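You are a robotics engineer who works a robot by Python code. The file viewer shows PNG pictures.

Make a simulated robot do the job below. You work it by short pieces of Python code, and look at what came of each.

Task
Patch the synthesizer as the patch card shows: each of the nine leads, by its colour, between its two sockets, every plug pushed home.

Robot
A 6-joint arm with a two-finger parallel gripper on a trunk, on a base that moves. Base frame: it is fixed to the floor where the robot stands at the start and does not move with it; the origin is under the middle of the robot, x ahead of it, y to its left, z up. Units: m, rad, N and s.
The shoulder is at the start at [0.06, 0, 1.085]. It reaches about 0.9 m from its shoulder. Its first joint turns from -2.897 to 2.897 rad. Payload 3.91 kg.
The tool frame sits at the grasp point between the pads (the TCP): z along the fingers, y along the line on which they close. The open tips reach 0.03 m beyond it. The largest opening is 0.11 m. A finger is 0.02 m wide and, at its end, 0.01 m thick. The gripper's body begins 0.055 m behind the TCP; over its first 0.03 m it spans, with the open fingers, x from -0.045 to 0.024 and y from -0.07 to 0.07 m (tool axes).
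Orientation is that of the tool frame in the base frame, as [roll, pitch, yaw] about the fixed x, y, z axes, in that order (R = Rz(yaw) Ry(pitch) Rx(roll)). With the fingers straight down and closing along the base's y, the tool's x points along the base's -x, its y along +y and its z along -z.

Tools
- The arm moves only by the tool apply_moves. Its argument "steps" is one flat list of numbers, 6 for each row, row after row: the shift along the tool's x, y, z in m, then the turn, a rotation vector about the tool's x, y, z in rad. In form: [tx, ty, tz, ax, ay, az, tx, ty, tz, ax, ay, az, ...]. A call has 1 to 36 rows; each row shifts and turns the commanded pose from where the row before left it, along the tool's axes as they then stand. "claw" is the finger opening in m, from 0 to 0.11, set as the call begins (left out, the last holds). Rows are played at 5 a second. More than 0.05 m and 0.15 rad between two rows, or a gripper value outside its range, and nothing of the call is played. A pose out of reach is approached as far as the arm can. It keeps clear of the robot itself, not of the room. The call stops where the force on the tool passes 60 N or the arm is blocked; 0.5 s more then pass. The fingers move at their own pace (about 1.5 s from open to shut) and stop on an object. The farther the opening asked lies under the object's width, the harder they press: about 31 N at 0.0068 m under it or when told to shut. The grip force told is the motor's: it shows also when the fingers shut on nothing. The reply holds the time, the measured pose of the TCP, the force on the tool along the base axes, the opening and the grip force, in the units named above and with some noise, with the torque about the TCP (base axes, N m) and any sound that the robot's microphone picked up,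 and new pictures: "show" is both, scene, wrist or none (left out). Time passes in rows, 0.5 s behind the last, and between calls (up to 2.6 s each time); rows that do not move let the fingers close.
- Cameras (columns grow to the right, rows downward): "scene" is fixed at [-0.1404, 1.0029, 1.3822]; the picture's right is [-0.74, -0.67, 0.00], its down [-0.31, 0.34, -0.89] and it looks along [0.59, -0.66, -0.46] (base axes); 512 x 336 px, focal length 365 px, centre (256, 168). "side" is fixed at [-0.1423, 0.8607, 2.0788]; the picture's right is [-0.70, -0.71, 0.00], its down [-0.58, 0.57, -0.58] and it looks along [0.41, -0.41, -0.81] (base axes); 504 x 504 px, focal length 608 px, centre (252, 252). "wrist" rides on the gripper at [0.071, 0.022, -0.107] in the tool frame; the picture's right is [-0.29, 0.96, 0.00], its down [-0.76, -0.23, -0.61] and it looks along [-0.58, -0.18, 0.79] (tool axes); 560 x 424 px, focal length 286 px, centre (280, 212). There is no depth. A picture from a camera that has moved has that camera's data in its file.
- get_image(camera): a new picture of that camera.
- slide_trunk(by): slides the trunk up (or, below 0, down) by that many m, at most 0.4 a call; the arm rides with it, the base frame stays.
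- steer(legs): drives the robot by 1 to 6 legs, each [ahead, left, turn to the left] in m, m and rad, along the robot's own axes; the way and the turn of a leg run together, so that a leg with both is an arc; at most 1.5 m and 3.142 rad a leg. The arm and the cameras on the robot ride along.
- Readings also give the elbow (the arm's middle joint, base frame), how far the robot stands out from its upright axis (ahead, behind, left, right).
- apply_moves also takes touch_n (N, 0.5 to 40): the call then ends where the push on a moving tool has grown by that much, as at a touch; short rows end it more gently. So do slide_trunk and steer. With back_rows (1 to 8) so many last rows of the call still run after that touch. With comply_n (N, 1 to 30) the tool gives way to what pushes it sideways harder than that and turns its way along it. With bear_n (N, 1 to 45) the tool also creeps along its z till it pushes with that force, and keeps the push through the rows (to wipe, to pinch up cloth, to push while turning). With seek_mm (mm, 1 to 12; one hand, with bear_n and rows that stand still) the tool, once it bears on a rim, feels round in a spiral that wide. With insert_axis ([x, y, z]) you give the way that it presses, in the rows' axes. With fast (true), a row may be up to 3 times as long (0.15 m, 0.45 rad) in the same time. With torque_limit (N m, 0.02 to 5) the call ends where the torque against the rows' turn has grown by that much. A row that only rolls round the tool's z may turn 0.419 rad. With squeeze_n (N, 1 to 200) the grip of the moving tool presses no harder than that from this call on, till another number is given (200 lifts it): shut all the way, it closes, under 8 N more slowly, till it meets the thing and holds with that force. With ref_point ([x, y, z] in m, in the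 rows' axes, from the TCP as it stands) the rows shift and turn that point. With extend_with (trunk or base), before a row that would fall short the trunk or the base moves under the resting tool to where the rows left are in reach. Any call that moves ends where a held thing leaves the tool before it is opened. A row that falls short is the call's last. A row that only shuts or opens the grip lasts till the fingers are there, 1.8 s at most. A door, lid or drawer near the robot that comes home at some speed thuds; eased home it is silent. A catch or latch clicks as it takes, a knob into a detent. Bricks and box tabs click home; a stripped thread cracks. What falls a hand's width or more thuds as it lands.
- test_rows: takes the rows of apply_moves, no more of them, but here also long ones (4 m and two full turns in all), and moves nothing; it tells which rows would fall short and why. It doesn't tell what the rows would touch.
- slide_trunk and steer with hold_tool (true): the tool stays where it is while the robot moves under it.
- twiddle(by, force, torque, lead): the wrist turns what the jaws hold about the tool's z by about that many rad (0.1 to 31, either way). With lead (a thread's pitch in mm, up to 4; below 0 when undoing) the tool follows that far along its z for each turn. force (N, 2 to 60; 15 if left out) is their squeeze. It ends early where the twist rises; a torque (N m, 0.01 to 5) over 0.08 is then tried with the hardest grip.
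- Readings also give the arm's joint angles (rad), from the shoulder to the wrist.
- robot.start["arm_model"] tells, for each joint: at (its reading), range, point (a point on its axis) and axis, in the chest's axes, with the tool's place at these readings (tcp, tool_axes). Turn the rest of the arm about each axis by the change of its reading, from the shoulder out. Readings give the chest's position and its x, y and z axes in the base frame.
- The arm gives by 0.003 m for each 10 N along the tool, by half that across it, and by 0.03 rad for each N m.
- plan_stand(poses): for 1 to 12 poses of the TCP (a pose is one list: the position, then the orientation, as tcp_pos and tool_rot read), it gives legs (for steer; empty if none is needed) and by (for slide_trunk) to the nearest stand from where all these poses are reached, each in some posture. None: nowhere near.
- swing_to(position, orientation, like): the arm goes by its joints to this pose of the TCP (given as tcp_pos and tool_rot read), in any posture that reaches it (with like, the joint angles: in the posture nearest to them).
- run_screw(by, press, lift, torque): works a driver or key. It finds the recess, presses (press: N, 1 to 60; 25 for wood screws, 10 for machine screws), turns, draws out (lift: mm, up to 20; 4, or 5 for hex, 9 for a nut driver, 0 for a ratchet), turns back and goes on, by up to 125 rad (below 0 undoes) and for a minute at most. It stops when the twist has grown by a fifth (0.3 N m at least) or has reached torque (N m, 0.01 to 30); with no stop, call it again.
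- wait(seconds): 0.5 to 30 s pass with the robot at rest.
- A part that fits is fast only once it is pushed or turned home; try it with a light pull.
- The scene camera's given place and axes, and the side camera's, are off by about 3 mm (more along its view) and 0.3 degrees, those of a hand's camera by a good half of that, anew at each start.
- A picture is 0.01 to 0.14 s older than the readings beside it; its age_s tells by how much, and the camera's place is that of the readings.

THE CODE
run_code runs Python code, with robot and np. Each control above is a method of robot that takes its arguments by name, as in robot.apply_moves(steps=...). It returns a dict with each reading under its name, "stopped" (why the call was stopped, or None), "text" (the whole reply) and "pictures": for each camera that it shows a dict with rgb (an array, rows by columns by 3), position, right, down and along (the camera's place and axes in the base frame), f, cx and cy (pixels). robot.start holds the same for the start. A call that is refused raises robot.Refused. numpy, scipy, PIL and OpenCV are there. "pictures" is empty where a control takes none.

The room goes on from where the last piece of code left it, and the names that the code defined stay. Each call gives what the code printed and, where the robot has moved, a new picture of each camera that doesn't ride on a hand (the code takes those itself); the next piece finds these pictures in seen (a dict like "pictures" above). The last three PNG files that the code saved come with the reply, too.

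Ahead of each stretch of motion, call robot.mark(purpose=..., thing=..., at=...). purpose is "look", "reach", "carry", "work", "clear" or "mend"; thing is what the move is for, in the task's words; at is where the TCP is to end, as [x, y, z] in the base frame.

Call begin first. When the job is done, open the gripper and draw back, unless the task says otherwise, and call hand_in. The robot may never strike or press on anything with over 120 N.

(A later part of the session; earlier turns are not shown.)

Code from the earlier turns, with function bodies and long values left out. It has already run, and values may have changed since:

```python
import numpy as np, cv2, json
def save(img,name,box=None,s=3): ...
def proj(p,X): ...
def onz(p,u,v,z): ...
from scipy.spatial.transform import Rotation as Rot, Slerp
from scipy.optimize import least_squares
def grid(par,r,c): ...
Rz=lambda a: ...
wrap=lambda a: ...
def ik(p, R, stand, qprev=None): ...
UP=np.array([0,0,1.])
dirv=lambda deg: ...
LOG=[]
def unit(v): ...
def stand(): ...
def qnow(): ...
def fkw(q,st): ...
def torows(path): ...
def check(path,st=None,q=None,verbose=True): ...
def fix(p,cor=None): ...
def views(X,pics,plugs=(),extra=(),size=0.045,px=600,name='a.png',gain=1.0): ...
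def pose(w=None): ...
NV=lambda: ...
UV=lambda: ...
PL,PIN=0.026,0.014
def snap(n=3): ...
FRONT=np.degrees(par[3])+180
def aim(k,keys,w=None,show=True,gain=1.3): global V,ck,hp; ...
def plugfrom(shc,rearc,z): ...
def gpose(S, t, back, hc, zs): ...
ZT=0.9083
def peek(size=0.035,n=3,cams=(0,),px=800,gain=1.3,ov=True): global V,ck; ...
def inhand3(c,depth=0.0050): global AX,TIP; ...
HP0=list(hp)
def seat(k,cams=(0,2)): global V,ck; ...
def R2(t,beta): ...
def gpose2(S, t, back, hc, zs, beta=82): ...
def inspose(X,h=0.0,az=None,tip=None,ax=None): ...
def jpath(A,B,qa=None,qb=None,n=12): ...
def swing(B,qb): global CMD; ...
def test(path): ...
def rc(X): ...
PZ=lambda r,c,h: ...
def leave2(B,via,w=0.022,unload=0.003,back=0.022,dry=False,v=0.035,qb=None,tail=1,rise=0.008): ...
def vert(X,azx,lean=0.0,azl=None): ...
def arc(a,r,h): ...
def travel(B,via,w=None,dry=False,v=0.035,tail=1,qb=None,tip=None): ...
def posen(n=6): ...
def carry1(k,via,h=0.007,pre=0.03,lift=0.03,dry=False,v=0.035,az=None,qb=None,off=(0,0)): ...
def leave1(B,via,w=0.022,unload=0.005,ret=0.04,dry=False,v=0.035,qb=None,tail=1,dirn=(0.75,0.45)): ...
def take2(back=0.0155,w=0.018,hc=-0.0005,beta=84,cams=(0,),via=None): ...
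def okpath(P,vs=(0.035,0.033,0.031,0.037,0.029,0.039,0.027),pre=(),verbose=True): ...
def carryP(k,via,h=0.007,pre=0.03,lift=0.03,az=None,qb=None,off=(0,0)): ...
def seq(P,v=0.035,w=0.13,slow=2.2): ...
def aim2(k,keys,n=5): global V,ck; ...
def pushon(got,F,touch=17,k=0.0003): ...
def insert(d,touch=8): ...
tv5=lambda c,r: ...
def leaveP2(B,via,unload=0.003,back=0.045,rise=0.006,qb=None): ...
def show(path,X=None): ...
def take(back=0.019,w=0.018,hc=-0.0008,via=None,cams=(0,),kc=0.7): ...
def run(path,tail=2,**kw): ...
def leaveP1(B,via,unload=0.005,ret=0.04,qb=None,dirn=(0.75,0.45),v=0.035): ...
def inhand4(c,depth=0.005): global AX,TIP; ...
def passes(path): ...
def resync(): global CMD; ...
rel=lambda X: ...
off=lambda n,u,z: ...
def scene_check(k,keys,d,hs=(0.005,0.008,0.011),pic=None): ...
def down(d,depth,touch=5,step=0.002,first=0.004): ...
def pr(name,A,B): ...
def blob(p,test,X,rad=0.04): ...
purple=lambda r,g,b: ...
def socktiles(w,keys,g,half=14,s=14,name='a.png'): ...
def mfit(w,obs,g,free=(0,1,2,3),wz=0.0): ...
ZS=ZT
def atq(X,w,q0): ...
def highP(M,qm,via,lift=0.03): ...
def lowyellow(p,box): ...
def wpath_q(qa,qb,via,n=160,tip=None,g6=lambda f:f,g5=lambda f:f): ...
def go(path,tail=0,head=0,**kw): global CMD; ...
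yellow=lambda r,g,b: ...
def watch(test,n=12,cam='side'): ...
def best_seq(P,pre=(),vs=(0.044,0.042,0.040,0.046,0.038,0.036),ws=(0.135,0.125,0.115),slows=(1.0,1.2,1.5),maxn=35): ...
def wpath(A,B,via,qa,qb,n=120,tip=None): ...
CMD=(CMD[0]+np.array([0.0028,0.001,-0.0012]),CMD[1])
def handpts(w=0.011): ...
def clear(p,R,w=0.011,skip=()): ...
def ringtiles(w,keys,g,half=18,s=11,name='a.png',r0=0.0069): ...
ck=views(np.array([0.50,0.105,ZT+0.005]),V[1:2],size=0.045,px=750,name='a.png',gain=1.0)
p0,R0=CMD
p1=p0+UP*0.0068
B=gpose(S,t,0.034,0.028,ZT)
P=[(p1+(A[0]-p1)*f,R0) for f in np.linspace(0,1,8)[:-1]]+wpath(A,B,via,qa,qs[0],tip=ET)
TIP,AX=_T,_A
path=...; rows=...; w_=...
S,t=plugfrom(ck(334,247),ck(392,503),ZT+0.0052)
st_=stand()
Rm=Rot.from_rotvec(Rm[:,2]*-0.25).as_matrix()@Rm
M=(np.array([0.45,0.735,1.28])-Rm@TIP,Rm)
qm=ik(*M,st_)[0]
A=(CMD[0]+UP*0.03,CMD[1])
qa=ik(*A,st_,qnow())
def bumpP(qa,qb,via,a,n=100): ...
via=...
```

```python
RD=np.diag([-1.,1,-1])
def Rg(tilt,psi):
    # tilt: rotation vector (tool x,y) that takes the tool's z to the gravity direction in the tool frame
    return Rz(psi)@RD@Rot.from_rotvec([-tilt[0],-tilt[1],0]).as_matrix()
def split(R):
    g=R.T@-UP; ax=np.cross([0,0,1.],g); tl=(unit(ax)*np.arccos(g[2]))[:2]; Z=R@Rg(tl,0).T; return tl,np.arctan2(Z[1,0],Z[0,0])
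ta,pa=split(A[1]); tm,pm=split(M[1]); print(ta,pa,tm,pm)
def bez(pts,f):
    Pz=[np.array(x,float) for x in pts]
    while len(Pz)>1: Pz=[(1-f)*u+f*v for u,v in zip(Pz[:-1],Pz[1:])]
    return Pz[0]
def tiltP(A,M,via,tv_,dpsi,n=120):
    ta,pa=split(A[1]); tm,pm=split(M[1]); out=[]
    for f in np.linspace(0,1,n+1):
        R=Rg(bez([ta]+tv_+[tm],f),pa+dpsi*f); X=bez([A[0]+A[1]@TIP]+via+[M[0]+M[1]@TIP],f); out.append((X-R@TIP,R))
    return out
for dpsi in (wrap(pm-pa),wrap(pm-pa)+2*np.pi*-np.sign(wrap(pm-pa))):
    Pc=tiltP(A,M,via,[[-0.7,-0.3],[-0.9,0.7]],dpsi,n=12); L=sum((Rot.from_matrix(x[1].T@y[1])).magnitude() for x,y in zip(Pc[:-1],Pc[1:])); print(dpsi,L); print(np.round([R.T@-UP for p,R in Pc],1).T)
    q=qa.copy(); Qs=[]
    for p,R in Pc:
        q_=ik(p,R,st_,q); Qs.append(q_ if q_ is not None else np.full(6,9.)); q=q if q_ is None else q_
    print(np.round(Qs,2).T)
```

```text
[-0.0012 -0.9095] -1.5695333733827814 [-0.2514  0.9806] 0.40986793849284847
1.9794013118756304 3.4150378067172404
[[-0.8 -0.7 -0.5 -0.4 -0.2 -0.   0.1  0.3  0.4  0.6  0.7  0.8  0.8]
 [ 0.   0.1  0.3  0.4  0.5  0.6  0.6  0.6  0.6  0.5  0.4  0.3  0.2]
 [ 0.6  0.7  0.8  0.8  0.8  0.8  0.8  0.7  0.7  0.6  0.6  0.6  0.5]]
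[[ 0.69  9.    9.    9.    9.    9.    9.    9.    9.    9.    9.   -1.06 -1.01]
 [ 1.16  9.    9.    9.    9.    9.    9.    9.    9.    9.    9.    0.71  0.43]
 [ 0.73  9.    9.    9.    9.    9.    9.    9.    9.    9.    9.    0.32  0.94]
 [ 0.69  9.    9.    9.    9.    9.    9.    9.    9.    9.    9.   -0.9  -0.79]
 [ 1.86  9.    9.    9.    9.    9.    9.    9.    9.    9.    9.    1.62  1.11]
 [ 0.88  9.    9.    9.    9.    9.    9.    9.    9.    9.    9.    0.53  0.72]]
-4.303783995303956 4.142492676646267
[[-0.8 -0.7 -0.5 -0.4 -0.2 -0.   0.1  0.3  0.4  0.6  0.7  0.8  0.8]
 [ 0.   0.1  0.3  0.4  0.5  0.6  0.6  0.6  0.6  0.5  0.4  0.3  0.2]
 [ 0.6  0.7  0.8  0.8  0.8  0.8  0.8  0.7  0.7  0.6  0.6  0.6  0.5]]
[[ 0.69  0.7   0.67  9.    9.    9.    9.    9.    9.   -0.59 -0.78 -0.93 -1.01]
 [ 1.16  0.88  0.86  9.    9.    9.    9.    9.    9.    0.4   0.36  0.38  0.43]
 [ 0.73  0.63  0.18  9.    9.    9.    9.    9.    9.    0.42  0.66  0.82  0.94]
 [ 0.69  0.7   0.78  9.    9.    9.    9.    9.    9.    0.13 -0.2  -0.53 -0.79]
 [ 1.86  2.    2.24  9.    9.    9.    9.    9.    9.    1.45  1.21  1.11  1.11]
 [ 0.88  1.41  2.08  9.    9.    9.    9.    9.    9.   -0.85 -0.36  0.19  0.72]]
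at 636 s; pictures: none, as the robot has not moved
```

```python
V=snap(4)
cv=views(PZ(0,1,0.04),V[1:],size=0.11,px=800,name='b.png',gain=1.0,extra=[([PZ(0,0,0),PZ(0,0,0.06)],(0,255,255)),([PZ(0,1,0),PZ(0,1,0.1)],(0,255,255))])
Rm=inspose(np.zeros(3),0,az=FRONT-30)[1]; Rm=Rot.from_rotvec(dirv(9-30+90)*-np.radians(24)).as_matrix()@Rm
Rm=Rot.from_rotvec(Rm[:,2]*0.2).as_matrix()@Rm
M=(np.array([0.455,0.735,1.285])-Rm@TIP,Rm); qm=ik(*M,st_)[0]; print(np.round(qm,2),np.round(Rm.T@-UP,2),np.round(Rm[:,2],2))
via=[np.array([0.48,0.07,1.33]),np.array([0.48,0.10,1.56]),np.array([0.48,0.45,1.53]),np.array([0.47,0.66,1.50]),np.array([0.455,0.73,1.40])]
Pc,err=bumpP(qa,qm,via,[-0.2,-0.55,0.2],n=120); print(err)
P=[(CMD[0]+UP*0.03*f,CMD[1]) for f in np.linspace(0,1,8)[:-1]]+[A]+Pc[1:]
path=seq(P,v=0.042,w=0.135); print(len(path)); Q=check(path); print(np.round(Q[::2],2).T); print(np.round([p+R@TIP for p,R in path[::2]],2).T); print(np.round([R@AX for p,R in path[::2]],1).T);print(np.round([R.T@-UP for p,R in path[::2]],1).T); test(path)
```

```text
[-1.1   0.77  0.45 -1.08  1.65  1.41] [ 0.87 -0.17  0.47] [ 0.82 -0.32 -0.47]
2.4421147047499058e-08
31
rows 30 ok True qend [-1.1   0.77  0.45 -1.08  1.65  1.41] min|q6| 1.21 maxstep [0.12 0.12 0.05 0.08 0.07 0.03]
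[[ 0.69  0.68  0.67  0.64  0.59  0.51  0.39  0.21 -0.02 -0.26 -0.49 -0.69 -0.86 -0.99 -1.07 -1.1 ]
 [ 1.2   1.06  0.83  0.63  0.45  0.3   0.18  0.09  0.04  0.04  0.09  0.18  0.32  0.48  0.66  0.77]
 [ 0.74  0.78  0.86  0.9   0.9   0.9   0.88  0.87  0.85  0.83  0.79  0.73  0.64  0.54  0.47  0.45]
 [ 0.68  0.65  0.56  0.47  0.36  0.24  0.1  -0.05 -0.2  -0.34 -0.47 -0.59 -0.71 -0.85 -0.99 -1.08]
 [ 1.82  1.82  1.72  1.64  1.55  1.45  1.36  1.28  1.23  1.21  1.22  1.26  1.32  1.42  1.56  1.65]
 [ 0.84  0.9   0.95  1.    1.05  1.11  1.17  1.23  1.29  1.33  1.36  1.38  1.4   1.41  1.41  1.41]]
[[0.49 0.49 0.48 0.48 0.48 0.48 0.48 0.48 0.48 0.48 0.47 0.47 0.47 0.46 0.46 0.45]
 [0.13 0.12 0.12 0.11 0.11 0.13 0.16 0.21 0.29 0.37 0.46 0.55 0.62 0.69 0.73 0.73]
 [0.91 0.97 1.05 1.12 1.2  1.28 1.36 1.42 1.46 1.48 1.49 1.47 1.45 1.4  1.33 1.28]]
[[-0.   0.   0.1  0.2  0.3  0.4  0.5  0.6  0.6  0.6  0.6  0.5  0.5  0.4  0.4  0.4]
 [ 1.   1.   1.   0.9  0.7  0.6  0.5  0.4  0.4  0.5  0.5  0.5  0.5  0.3  0.1 -0. ]
 [ 0.  -0.1 -0.3 -0.5 -0.6 -0.7 -0.7 -0.7 -0.6 -0.6 -0.7 -0.7 -0.8 -0.8 -0.9 -0.9]]
[[-0.8 -0.7 -0.6 -0.4 -0.2  0.   0.2  0.3  0.4  0.5  0.5  0.6  0.6  0.7  0.8  0.9]
 [ 0.  -0.  -0.1 -0.2 -0.4 -0.5 -0.6 -0.7 -0.8 -0.8 -0.7 -0.7 -0.6 -0.5 -0.3 -0.2]
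 [ 0.6  0.7  0.8  0.9  0.9  0.9  0.7  0.6  0.5  0.5  0.4  0.4  0.5  0.5  0.5  0.5]]
every row is in reach
at 636 s; pictures: scene, side, b.png
```

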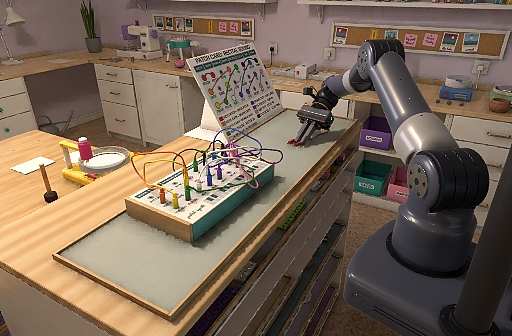

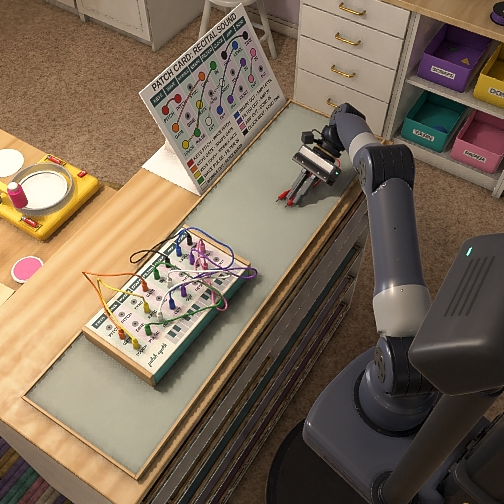

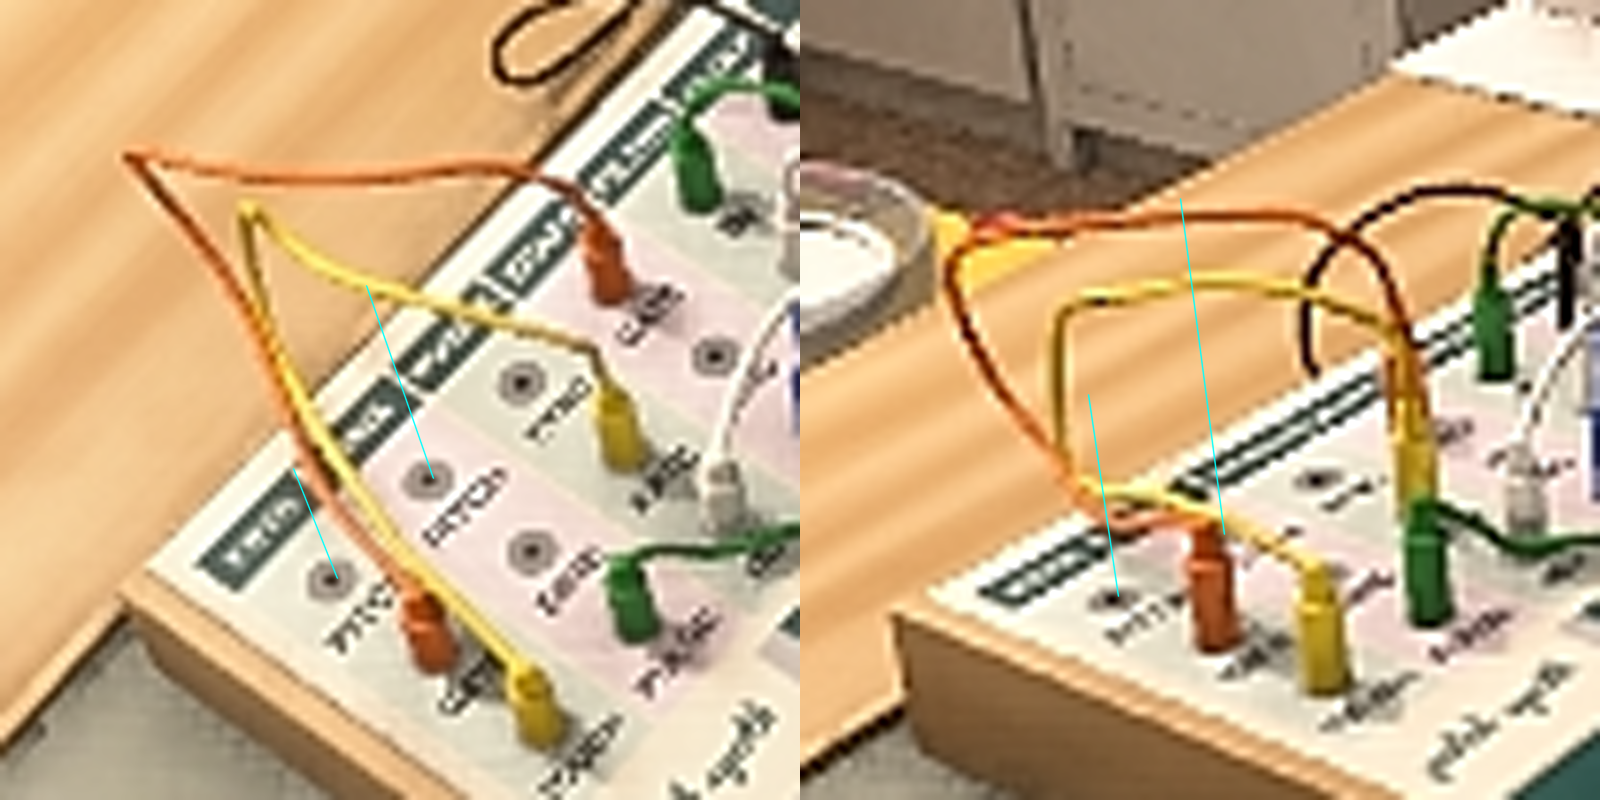

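```python
via=[np.array([0.48,0.07,1.30]),np.array([0.48,0.10,1.51]),np.array([0.48,0.45,1.49]),np.array([0.47,0.66,1.46]),np.array([0.455,0.73,1.38])]
Pc,err=bumpP(qa,qm,via,[-0.2,-0.55,0.2],n=120)
P=[(CMD[0]+UP*0.03*f,CMD[1]) for f in np.linspace(0,1,8)[:-1]]+[A]+Pc[1:]
path=seq(P,v=0.040,w=0.135); print(np.round([p+R@TIP for p,R in path[::2]],2).T)
robot.mark(purpose='carry',thing='red lead, across to the left of the synthesizer',at=[float(x) for x in path[-1][0]])
r=run(path,tail=0)
for i in range(6): V=snap(1)
save(V[2]['rgb'],'s.png',None,2); save(V[1]['rgb'],'t.png',None,2)
```

```text
[[0.49 0.49 0.48 0.48 0.48 0.48 0.48 0.48 0.48 0.48 0.47 0.47 0.47 0.46 0.46 0.45]
 [0.13 0.12 0.11 0.11 0.11 0.13 0.16 0.22 0.29 0.37 0.46 0.54 0.61 0.68 0.73 0.73]
 [0.91 0.97 1.04 1.11 1.19 1.26 1.33 1.39 1.43 1.44 1.45 1.44 1.42 1.39 1.33 1.28]]
rows 30 ok True qend [-1.1   0.77  0.45 -1.08  1.65  1.41] min|q6| 1.21 maxstep [0.12 0.11 0.06 0.08 0.08 0.03]
t 643.1 tcp [0.4137, 0.7479, 1.3223] F [-0.5, -0.8, 0.8] M [0.01, -0.06, 0.0] w 0.0101 ff 31.3 q [-1.105, 0.752, 0.0, 0.476, -1.075, 1.646, 1.421] stop None
  >> ["joints allow a turn about the tool's z of: [1.571, -4.363]"]
  err mm [-3.9  1.2 -1. ] rot [0.001 0.004 0.005]
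at 649 s; pictures: scene, side, s.png, t.png
```

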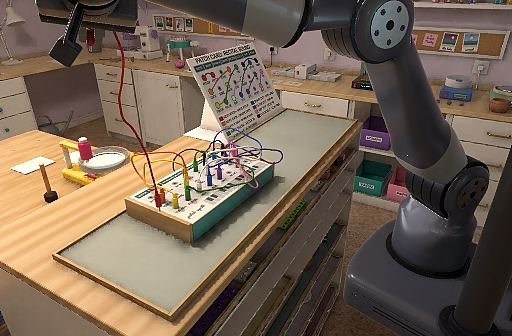

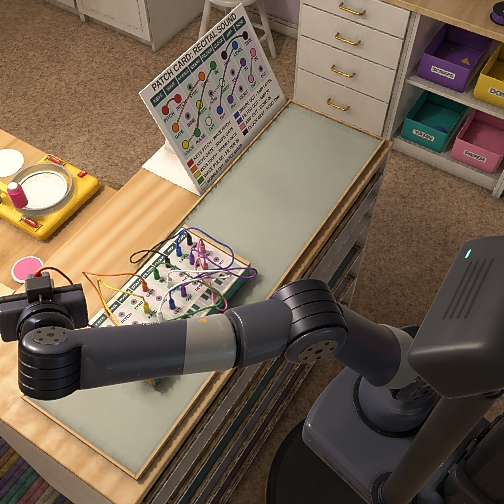

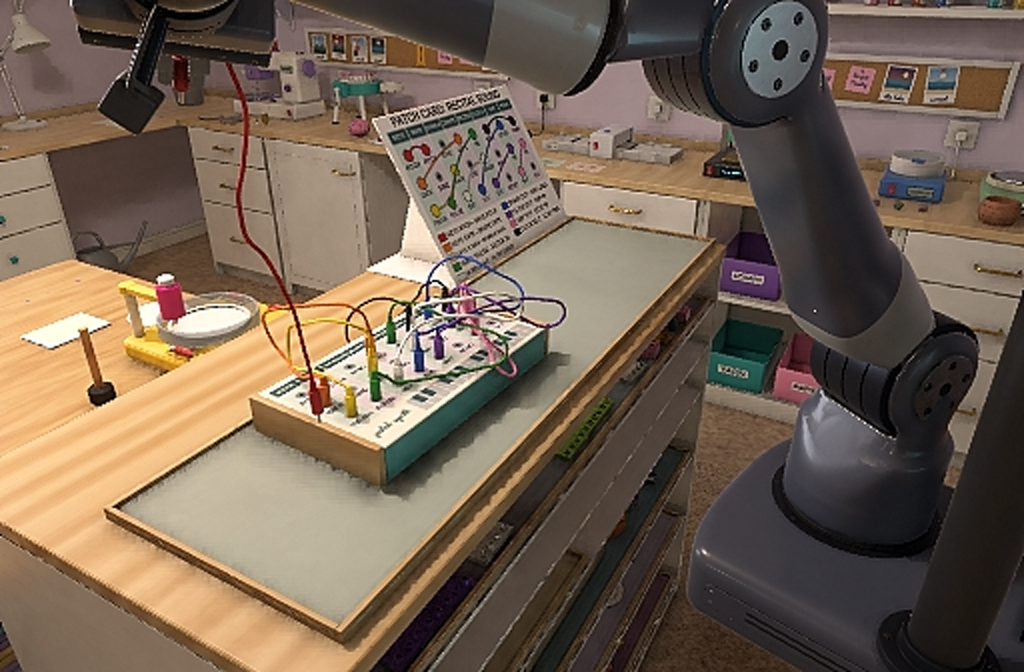

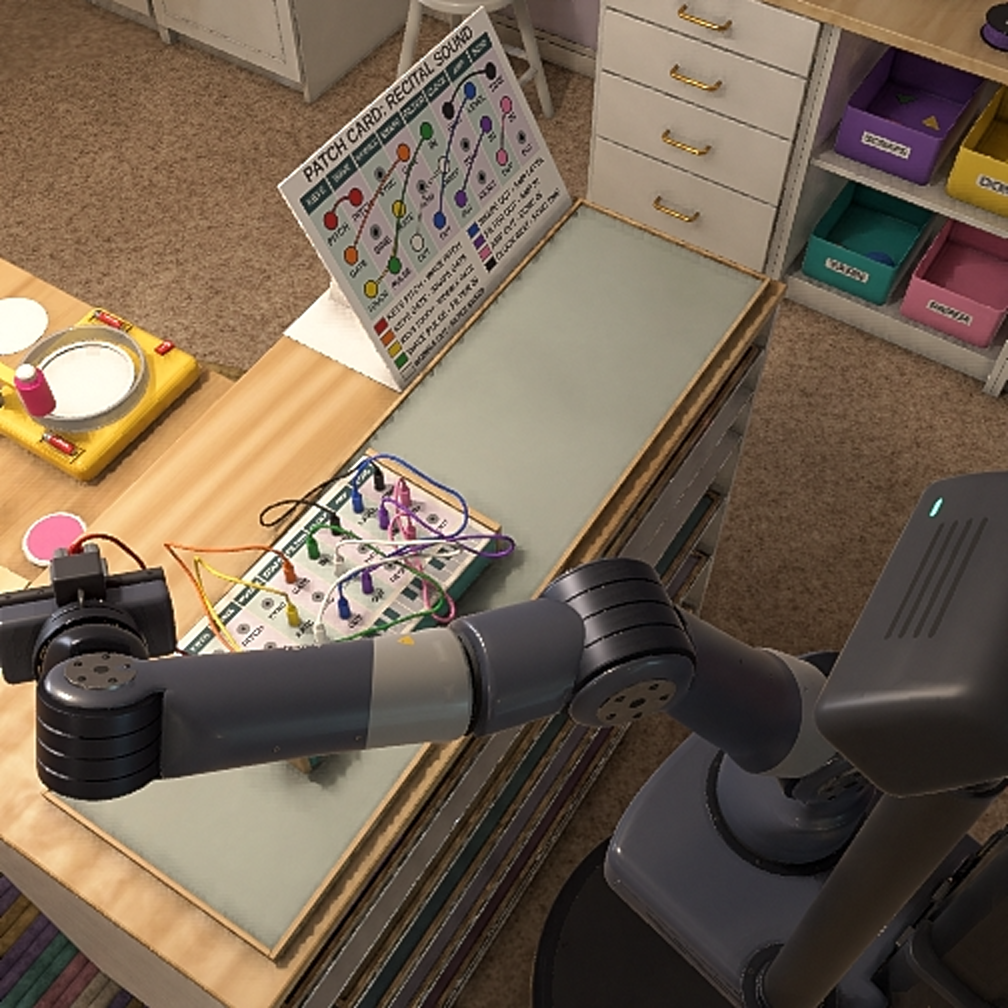

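```python
V=snap(4); save(V[0]['rgb'],'w.png',None,2); save(V[2]['rgb'],'s.png',(135,165,195,225),14)
p_,R_=pose(); print(p_+R_@TIP)
for z in (0.97,0.99,1.01,1.03,1.05): print(np.round(onz(fix(V[2]),160,211,z),3),np.round(proj(fix(V[1]),onz(fix(V[2]),160,211,z))))
```

```text
[0.451  0.7364 1.2838]
[0.417 0.676 0.97 ] [120. 359.]
[0.39  0.692 0.99 ] [121. 369.]
[0.363 0.708 1.01 ] [121. 380.]
[0.336 0.724 1.03 ] [121. 391.]
[0.31 0.74 1.05] [121. 403.]
at 649 s; pictures: w.png, s.png
```

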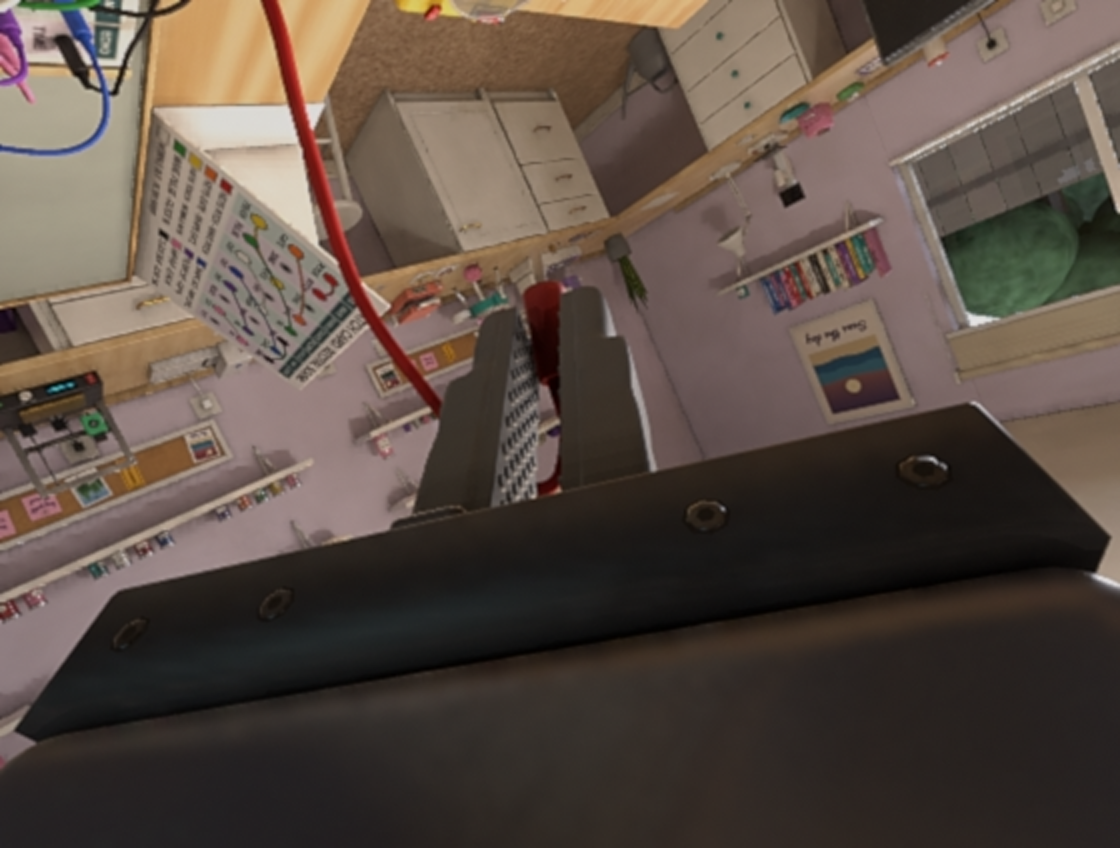

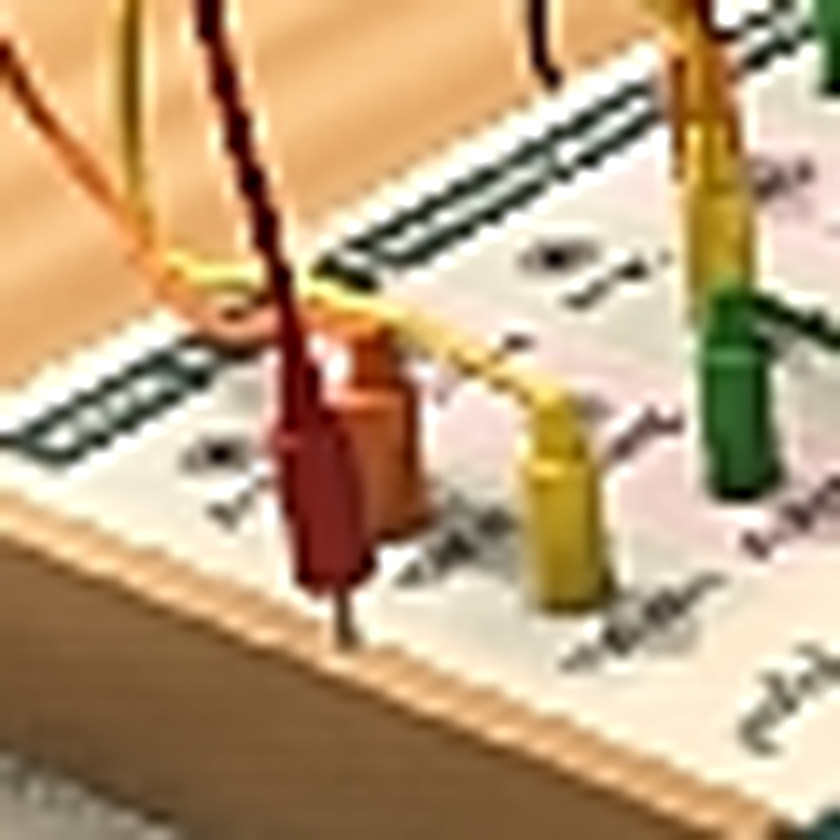

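```python
k=(0,1); az=FRONT-78; pre=0.05
E=inspose(grid(HP0,*k),0.008,az=az); B1=(E[0]+UP*pre,E[1]); qb=ik(*B1,stand())[0]; qa=ik(*CMD,stand(),qnow()); print(qa,qb)
via=[np.array([0.445,0.815,1.22]),np.array([0.45,0.80,1.12]),np.array([0.495,0.63,1.10]),PZ(0,1,0.10)]
slerp=Slerp([0,1],Rot.from_matrix([CMD[1],B1[1]])); P=[]
for f in np.linspace(0,1,100):
    R=slerp(min(1,max(0,(f-0.12)/0.8))**1.25).as_matrix(); X=bez([CMD[0]+CMD[1]@TIP]+via+[B1[0]+B1[1]@TIP],f); P.append((X-R@TIP,R))
P+=[(B1[0]+(E[0]-B1[0])*f,E[1]) for f in np.linspace(0,1,12)[1:]]
path=seq(P,v=0.026); path[0]=CMD; Q=check(path); print(np.round(Q[::2,[2,4]],2).T if Q is not None else None); print(np.round([p+R@TIP for p,R in path[::2]],3).T); print([int(np.degrees(np.arctan2(R[1,2],R[0,2]))) for p,R in path[::2]]); test(path); print(clear(E[0]-UP*0.0215,E[1]),clear(E[0]-UP*0.0215,E[1],w=0.019))
```

```text
[-1.0993  0.7661  0.4558 -1.0773  1.6455  1.4137] [-0.7538  1.009   0.6039 -0.6207  1.7716  1.9074]
rows 18 ok True qend [-0.75  1.04  0.69 -0.61  1.67  1.98] min|q6| 1.64 maxstep [0.05 0.05 0.06 0.06 0.05 0.05]
[[0.48 0.42 0.42 0.47 0.57 0.65 0.68 0.6  0.64 0.69]
 [1.65 1.65 1.67 1.69 1.68 1.68 1.7  1.78 1.73 1.67]]
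[[0.455 0.452 0.452 0.46  0.47  0.482 0.493 0.503 0.505 0.505]
 [0.735 0.76  0.775 0.757 0.722 0.683 0.644 0.613 0.607 0.607]
 [1.285 1.258 1.212 1.165 1.13  1.101 1.074 1.038 0.991 0.962]]
[-20, -20, -23, -29, -35, -42, -50, -64, -68, -68]
every row is in reach
[5, 52, 7] [5, 52, 6]
at 649 s; pictures: scene, side
```

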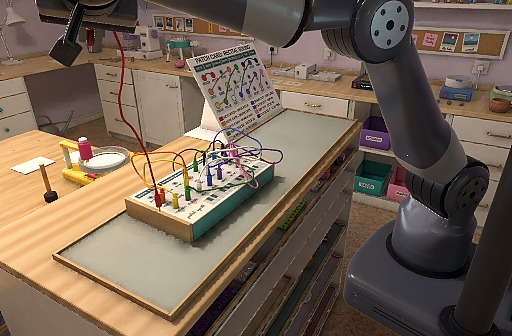

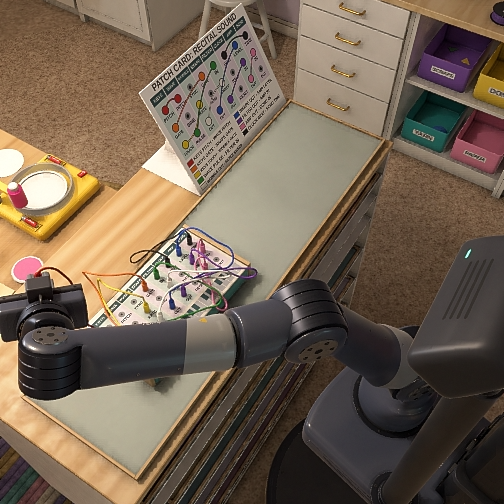

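```python
import inspect
print(k,az,len(path))
print(pose() if callable(pose) else pose)
```

```text
(0, 1) 111.14146937310264 19
(array([0.413 , 0.7483, 1.3211]), array([[-0.3644,  0.4329,  0.8245],
       [ 0.348 ,  0.8845, -0.3106],
       [-0.8638,  0.1737, -0.4729]]))
at 649 s; pictures: none, as the robot has not moved
```

```python
print([ (np.round(p,3).tolist()) for p,R in path])
robot.mark(purpose='carry',thing='red lead, first plug to WAVE PITCH',at=[float(x) for x in path[-1][0]])
r=run(path); print(r['text'][:600])
hp=list(HP0); V=snap(3)
from PIL import Image
Image.fromarray(V[0]['rgb']).resize((1120,848)).save('w.png')
```

```text
[[0.417, 0.747, 1.322], [0.416, 0.756, 1.314], [0.414, 0.772, 1.295], [0.414, 0.783, 1.274], [0.416, 0.788, 1.25], [0.421, 0.784, 1.226], [0.427, 0.773, 1.206], [0.434, 0.758, 1.188], [0.442, 0.74, 1.173], [0.45, 0.721, 1.159], [0.458, 0.702, 1.146], [0.467, 0.683, 1.134], [0.475, 0.664, 1.121], [0.484, 0.646, 1.106], [0.493, 0.633, 1.088], [0.497, 0.627, 1.066], [0.498, 0.627, 1.042], [0.498, 0.627, 1.021], [0.498, 0.627, 1.012]]
rows 18 ok True qend [-0.75  1.04  0.69 -0.61  1.67  1.98] min|q6| 1.64 maxstep [0.05 0.05 0.06 0.06 0.05 0.05]
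t 652.8 tcp [0.4963, 0.6274, 1.009] F [0.4, 0.3, -0.4] M [-0.01, 0.02, 0.01] w 0.0101 ff 30.7 q [-0.756, 1.04, 0.0, 0.703, -0.607, 1.667, 1.983] stop None
  >> ['mean force: [-0.36, -0.14, -0.68]', "joints allow a turn about the tool's z of: [0.873, -4.887]"]
  err mm [ 0.2  1.3 -3. ] rot [-0.003  0.002  0.002]
time_s: 652.8
tcp_pos: [0.4963, 0.6274, 1.009]
tool_rot: [-3.139, 0.664, 1.946]
contact_force: [0.4, 0.3, -0.4]
mean force: [-0.36, -0.14, -0.68]
moment: [-0.01, 0.02, 0.01]
width: 0.0101
finger_force: 30.7
joint angles: [-0.756, 1.04, 0.0, 0.703, -0.607, 1.667, 1.983]
elbow: [0.2145, 0.516, 1.2582]
joints allow a turn about the tool's z of: [0.873, -4.887]
trunk travel left (down, up): [-0.489, 0.101]
robot x, y, heading: [-0.0632, 0.3125, 0.005]
stands out: [0.608, 0.296, 0.497, 0.296]
chest position: [-0.0628, 0.3146, 1.0486]
chest axes: [[1.0, 0.003, -0.0009], [-0.003, 1.0, -0.0015], [0.00
at 654 s; pictures: scene, side, w.png
```

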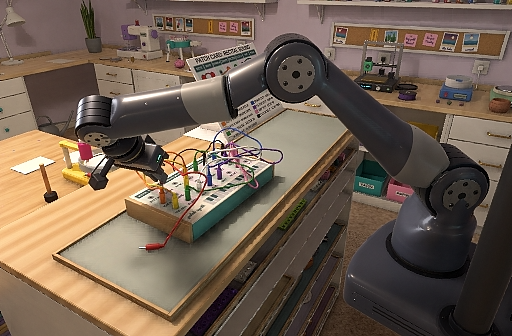

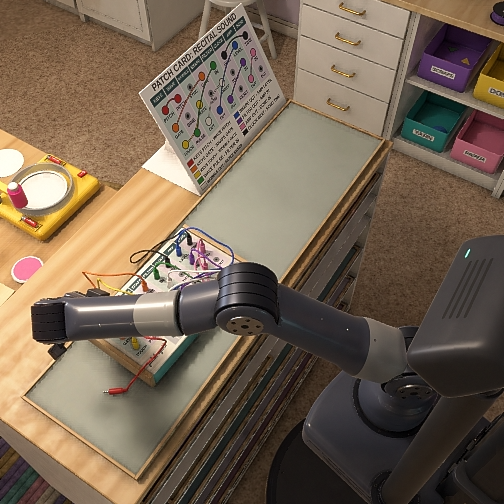

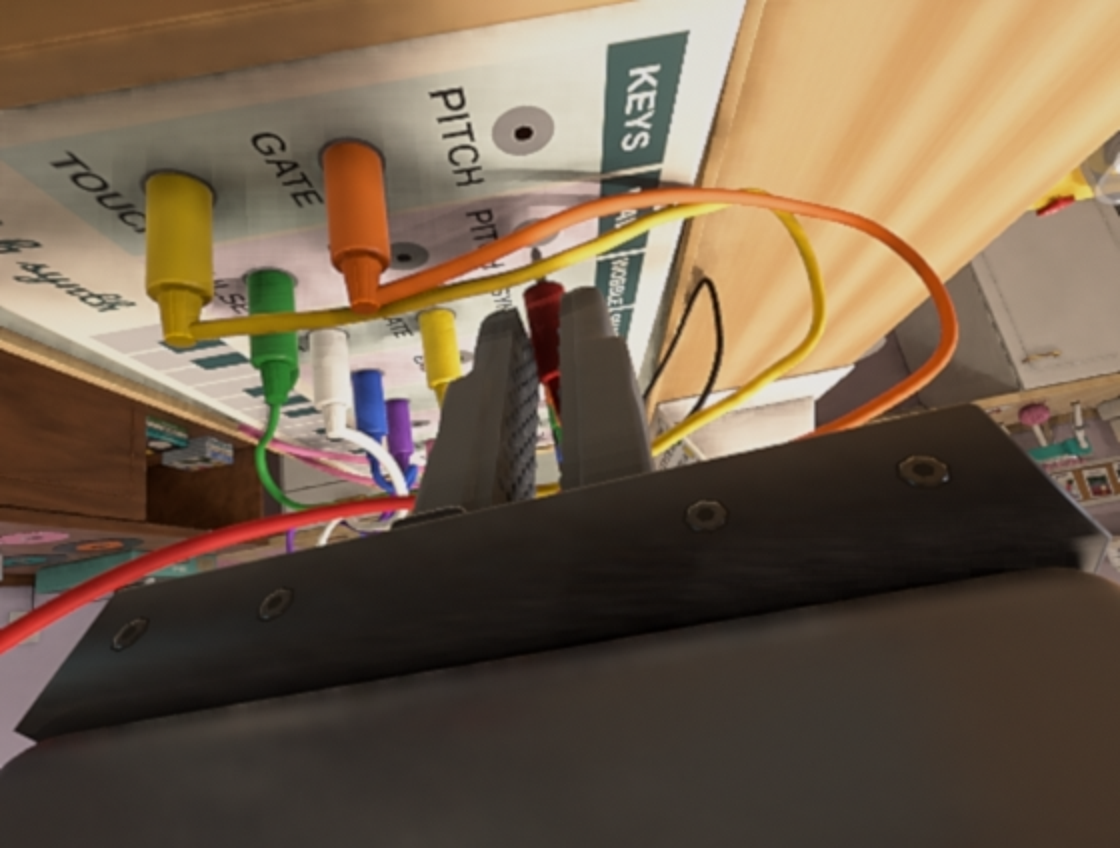

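```python
hp=[0.4836,0.508,0.9545,0.167,0.038,0.038]
px=ringtiles(V[0],[(0,0),(0,1),(1,1)],hp,half=22,s=11,name='t.png')
d=aim(k,[(0,0),(1,1)],gain=1.0)
```

```text
[((0, 0), 62, [-0.0, 0.0]), ((1, 1), 33, [0.0, 0.0])]
[0.4839 0.5088 0.9536 0.1698 0.038  0.038 ]
hole-tip n,u,z [ 0.69  0.17 -5.4 ] axis [-0.003 -0.003]
at 654 s; pictures: t.png, a.png
```

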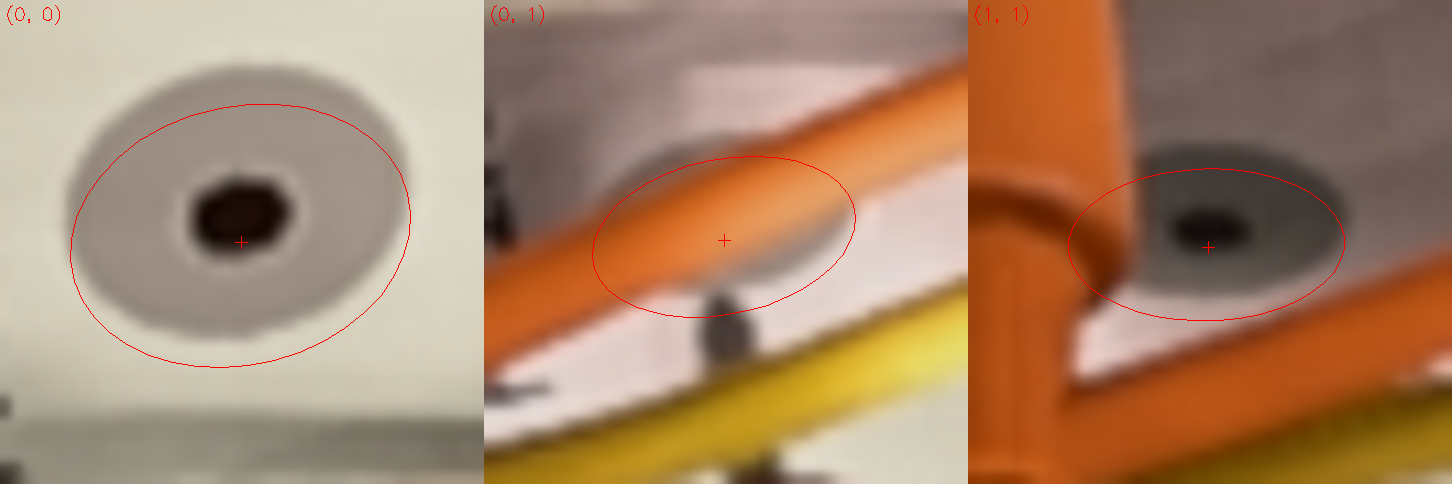

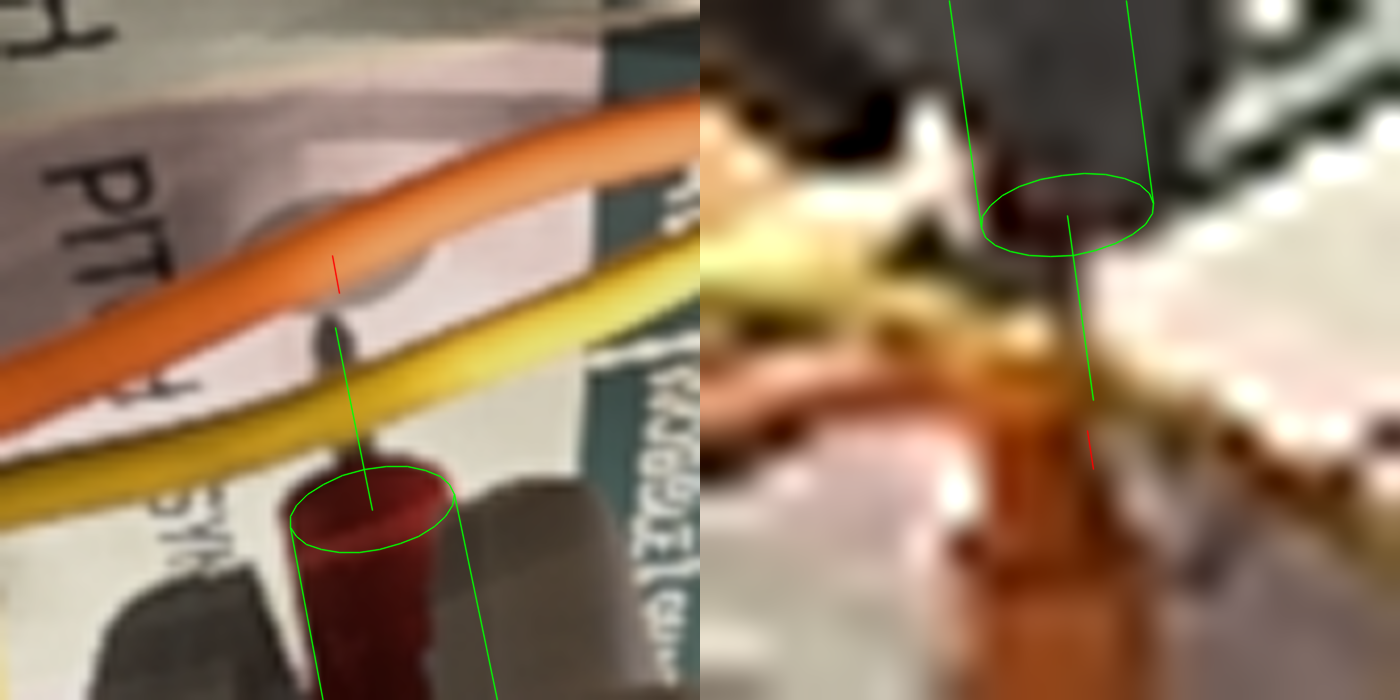

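```python
obs=[((0,0),px(240,216)),((0,1),px(725,222)),((1,1),px(1210,230))]
h2,d2=mfit(V[0],obs,hp)
h3,d3=mfit(V[0],obs,[0.4836,0.508,0.9545,0.167,0.038,0.038],free=(0,1,3))
print(TIP,AX,PIN)
p_,R_=pose(V[0]); f=fix(V[0])
print('right',f['right']@NV(),f['right']@UV(),f['right'][2],'down',f['down']@NV(),f['down']@UV(),f['down'][2])
```

```text
[0.4842 0.5085 0.9538 0.1708] [ 0.   0.1  0.1 -0.1 -0.1  0. ] hole-tip [ 0.76 -0.12 -5.27] right -0.58
[0.4842 0.5093 0.9545 0.1726] [ 0.  -0.1  0.3  0.  -0.3  0.3] hole-tip [ 0.8   0.78 -4.55] right -1.10
[ 0.0143 -0.0006  0.0526] [0.6157 0.     0.788 ] 0.014
right 0.9832939422312296 -0.019812973758856788 0.18094327631110974 down -0.1796854531401794 -0.26451131147375956 0.9474950680780562
at 654 s; pictures: none, as the robot has not moved
```

```python
d=NV()*0.0007+UV()*0.0-UP*0.005
robot.mark(purpose='work',thing='red lead, push first plug home in WAVE PITCH',at=[float(x) for x in pose()[0]+d-UP*0.0145])
r,ok=insert(d); print(ok, r['text'][:300]); seat(k)
```

```text
rows 7 ok True qend [-0.75  1.06  0.7  -0.61  1.65  1.99] min|q6| 1.65 maxstep [0.   0.01 0.01 0.   0.   0.  ]
t 655.8 tcp [0.4973, 0.628, 1.0018] F [0.8, -0.5, 0.7] M [0.05, -0.09, 0.02] w 0.0104 ff 31.0 q [-0.756, 1.045, 0.0, 0.714, -0.609, 1.653, 1.991] stop stopped in row 7: the force on the tool changed by as much as was asked; the commanded pose now lies on the row's line, as far along as the tool got
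  >> ["joints allow a turn about the tool's z of: [0.873, -4.887]", "stopped in row 7: the force on the tool changed by as much as was asked; the commanded pose now lies on the row's line, as far along as the tool got"]
  err mm [-2.1  0.5  3.7] rot [-0.003  0.     0.003]
depth 1.3
False time_s: 655.8
tcp_pos: [0.4973, 0.628, 1.0018]
tool_rot: [-3.14, 0.665, 1.944]
contact_force: [0.8, -0.5, 0.7]
moment: [0.05, -0.09, 0.02]
width: 0.0104
finger_force: 31.0
joint angles: [-0.756, 1.045, 0.0, 0.714, -0.609, 1.653, 1.991]
elbow: [0.2119, 0.5225, 1.2599]
joints allow a turn about the to
at 656 s; pictures: scene, side, a.png
```

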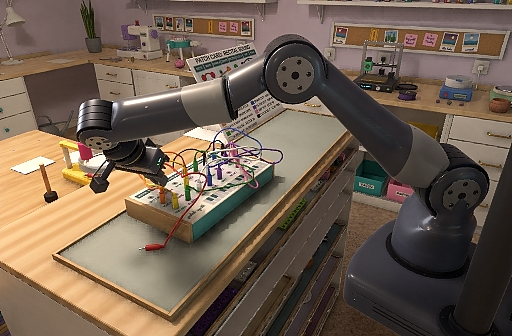

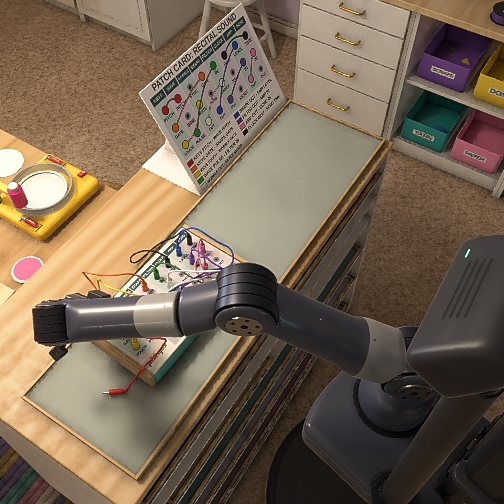

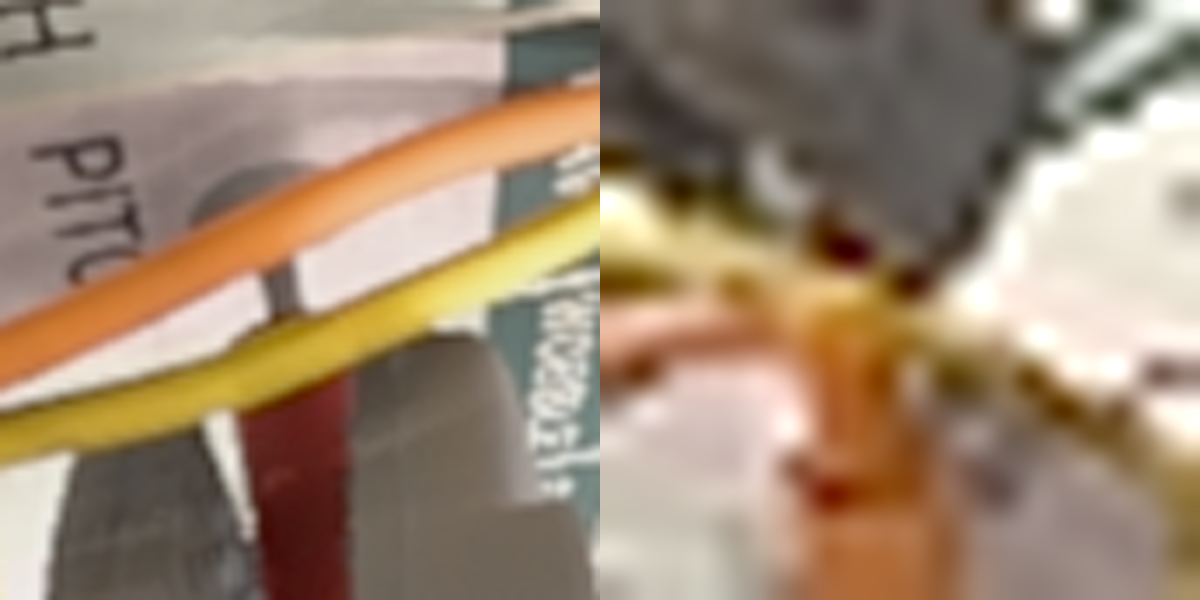

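```python
px=ringtiles(V[0],[(0,0),(0,1),(1,1)],h2,half=22,s=11,name='t.png')
d=aim(k,[(0,0),(1,1)],gain=1.3)
print(pose(),pose(V[0]),CMD)
```

```text
[((0, 0), 60, [-0.0, 0.0]), ((1, 1), 32, [0.0, 0.0])]
[0.4853 0.507  0.9529 0.1899 0.038  0.038 ]
hole-tip n,u,z [ 1.31 -0.71  0.15] axis [-0.001 -0.003]
(array([0.4961, 0.628 , 1.003 ]), array([[-0.2866,  0.9316,  0.2237],
       [ 0.7324,  0.3636, -0.5757],
       [-0.6176, -0.0012, -0.7865]])) (array([0.4961, 0.628 , 1.003 ]), array([[-0.2866,  0.9316,  0.2237],
       [ 0.7324,  0.3636, -0.5757],
       [-0.6176, -0.0012, -0.7865]])) (array([0.4961, 0.628 , 1.003 ]), array([[-0.2866,  0.9316,  0.2237],
       [ 0.7324,  0.3636, -0.5757],
       [-0.6176, -0.0012, -0.7865]]))
at 656 s; pictures: t.png, a.png
```

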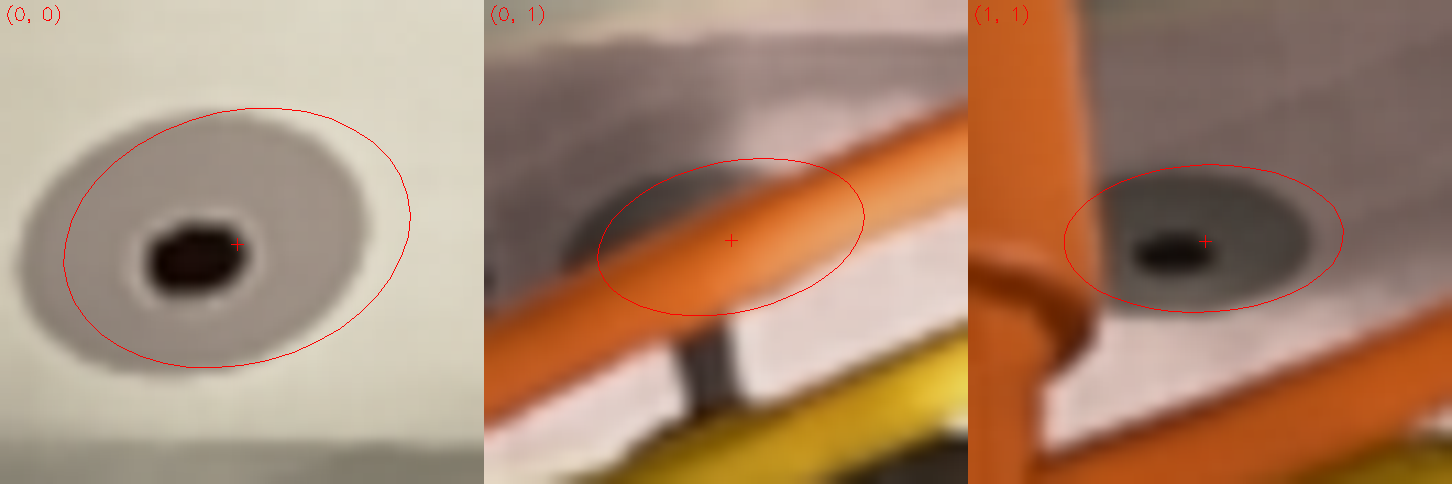

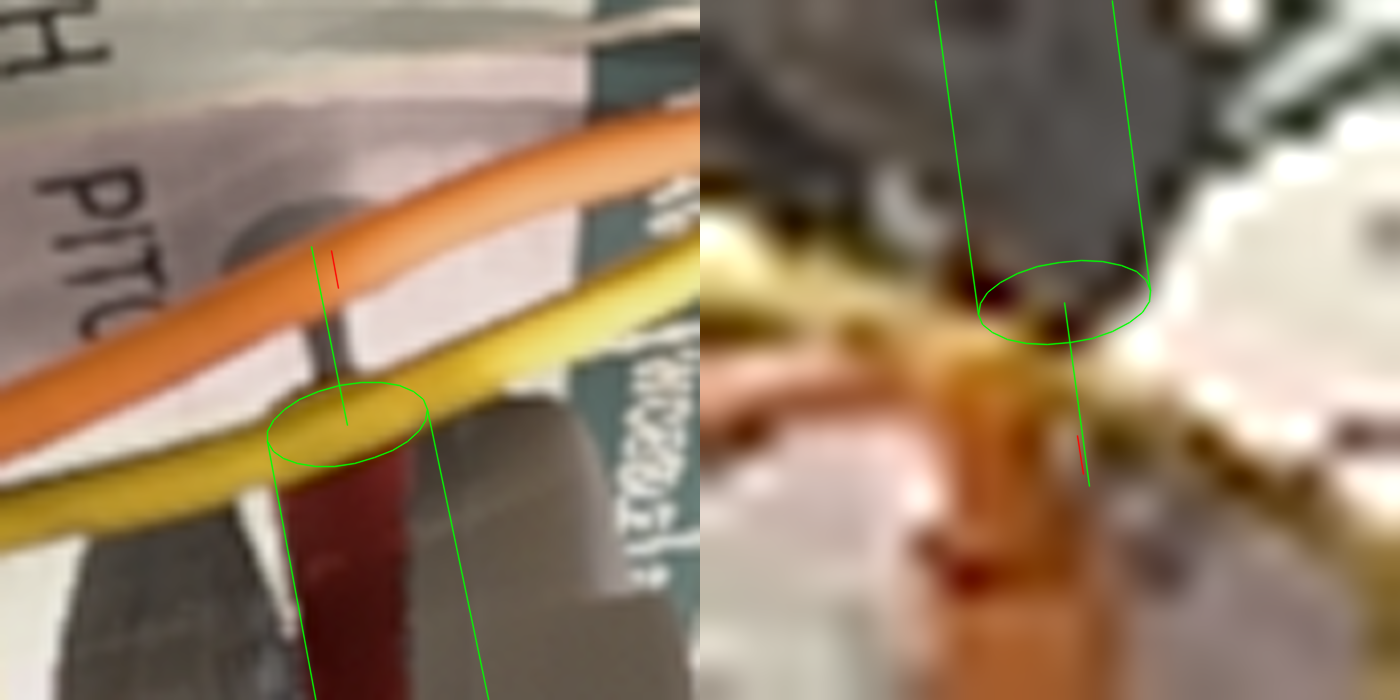

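```python
obs=[((0,0),px(198,260)),((0,1),px(689,257)),((1,1),px(1174,253))]
h4,d4=mfit(V[0],obs,h2)
for i in range(4):
    w=robot.get_image(camera='wrist')['pictures']['wrist']
    h5,d5=mfit(w,obs,h2)
save(V[0]['rgb'],'w.png',None,2)
print(LOG[-1]['r']['text'])
```

```text
[0.4816 0.5075 0.9537 0.1633] [-0.1  0.4  0.5 -0.3 -0.4 -0.1] hole-tip [ 0.31 -0.53  0.91] right 0.03
[0.4816 0.5075 0.9537 0.1633] [-0.1  0.4  0.5 -0.3 -0.4 -0.1] hole-tip [ 0.31 -0.53  0.91] right 0.03
[0.4816 0.5075 0.9537 0.1633] [-0.1  0.4  0.5 -0.3 -0.4 -0.1] hole-tip [ 0.31 -0.53  0.91] right 0.03
[0.4816 0.5075 0.9537 0.1633] [-0.1  0.4  0.5 -0.3 -0.4 -0.1] hole-tip [ 0.31 -0.53  0.91] right 0.03
[0.4816 0.5075 0.9537 0.1633] [-0.1  0.4  0.5 -0.3 -0.4 -0.1] hole-tip [ 0.31 -0.53  0.91] right 0.03
time_s: 655.8
tcp_pos: [0.4973, 0.628, 1.0018]
tool_rot: [-3.14, 0.665, 1.944]
contact_force: [0.8, -0.5, 0.7]
moment: [0.05, -0.09, 0.02]
width: 0.0104
finger_force: 31.0
joint angles: [-0.756, 1.045, 0.0, 0.714, -0.609, 1.653, 1.991]
elbow: [0.2119, 0.5225, 1.2599]
joints allow a turn about the tool's z of: [0.873, -4.887]
trunk travel left (down, up): [-0.489, 0.101]
robot x, y, heading: [-0.0632, 0.3125, 0.005]
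stands out: [0.608, 0.296, 0.496, 0.296]
chest position: [-0.0625, 0.3157, 1.048]
chest axes: [[1.0, 0.003, -0.001], [-0.003, 1.0, -0.0015], [0.0009, 0.0015, 1.0]]
stopped in row 7: the force on the tool changed by as much as was asked; the commanded pose now lies on the row's line, as far along as the tool got
at 656 s; pictures: w.png
```

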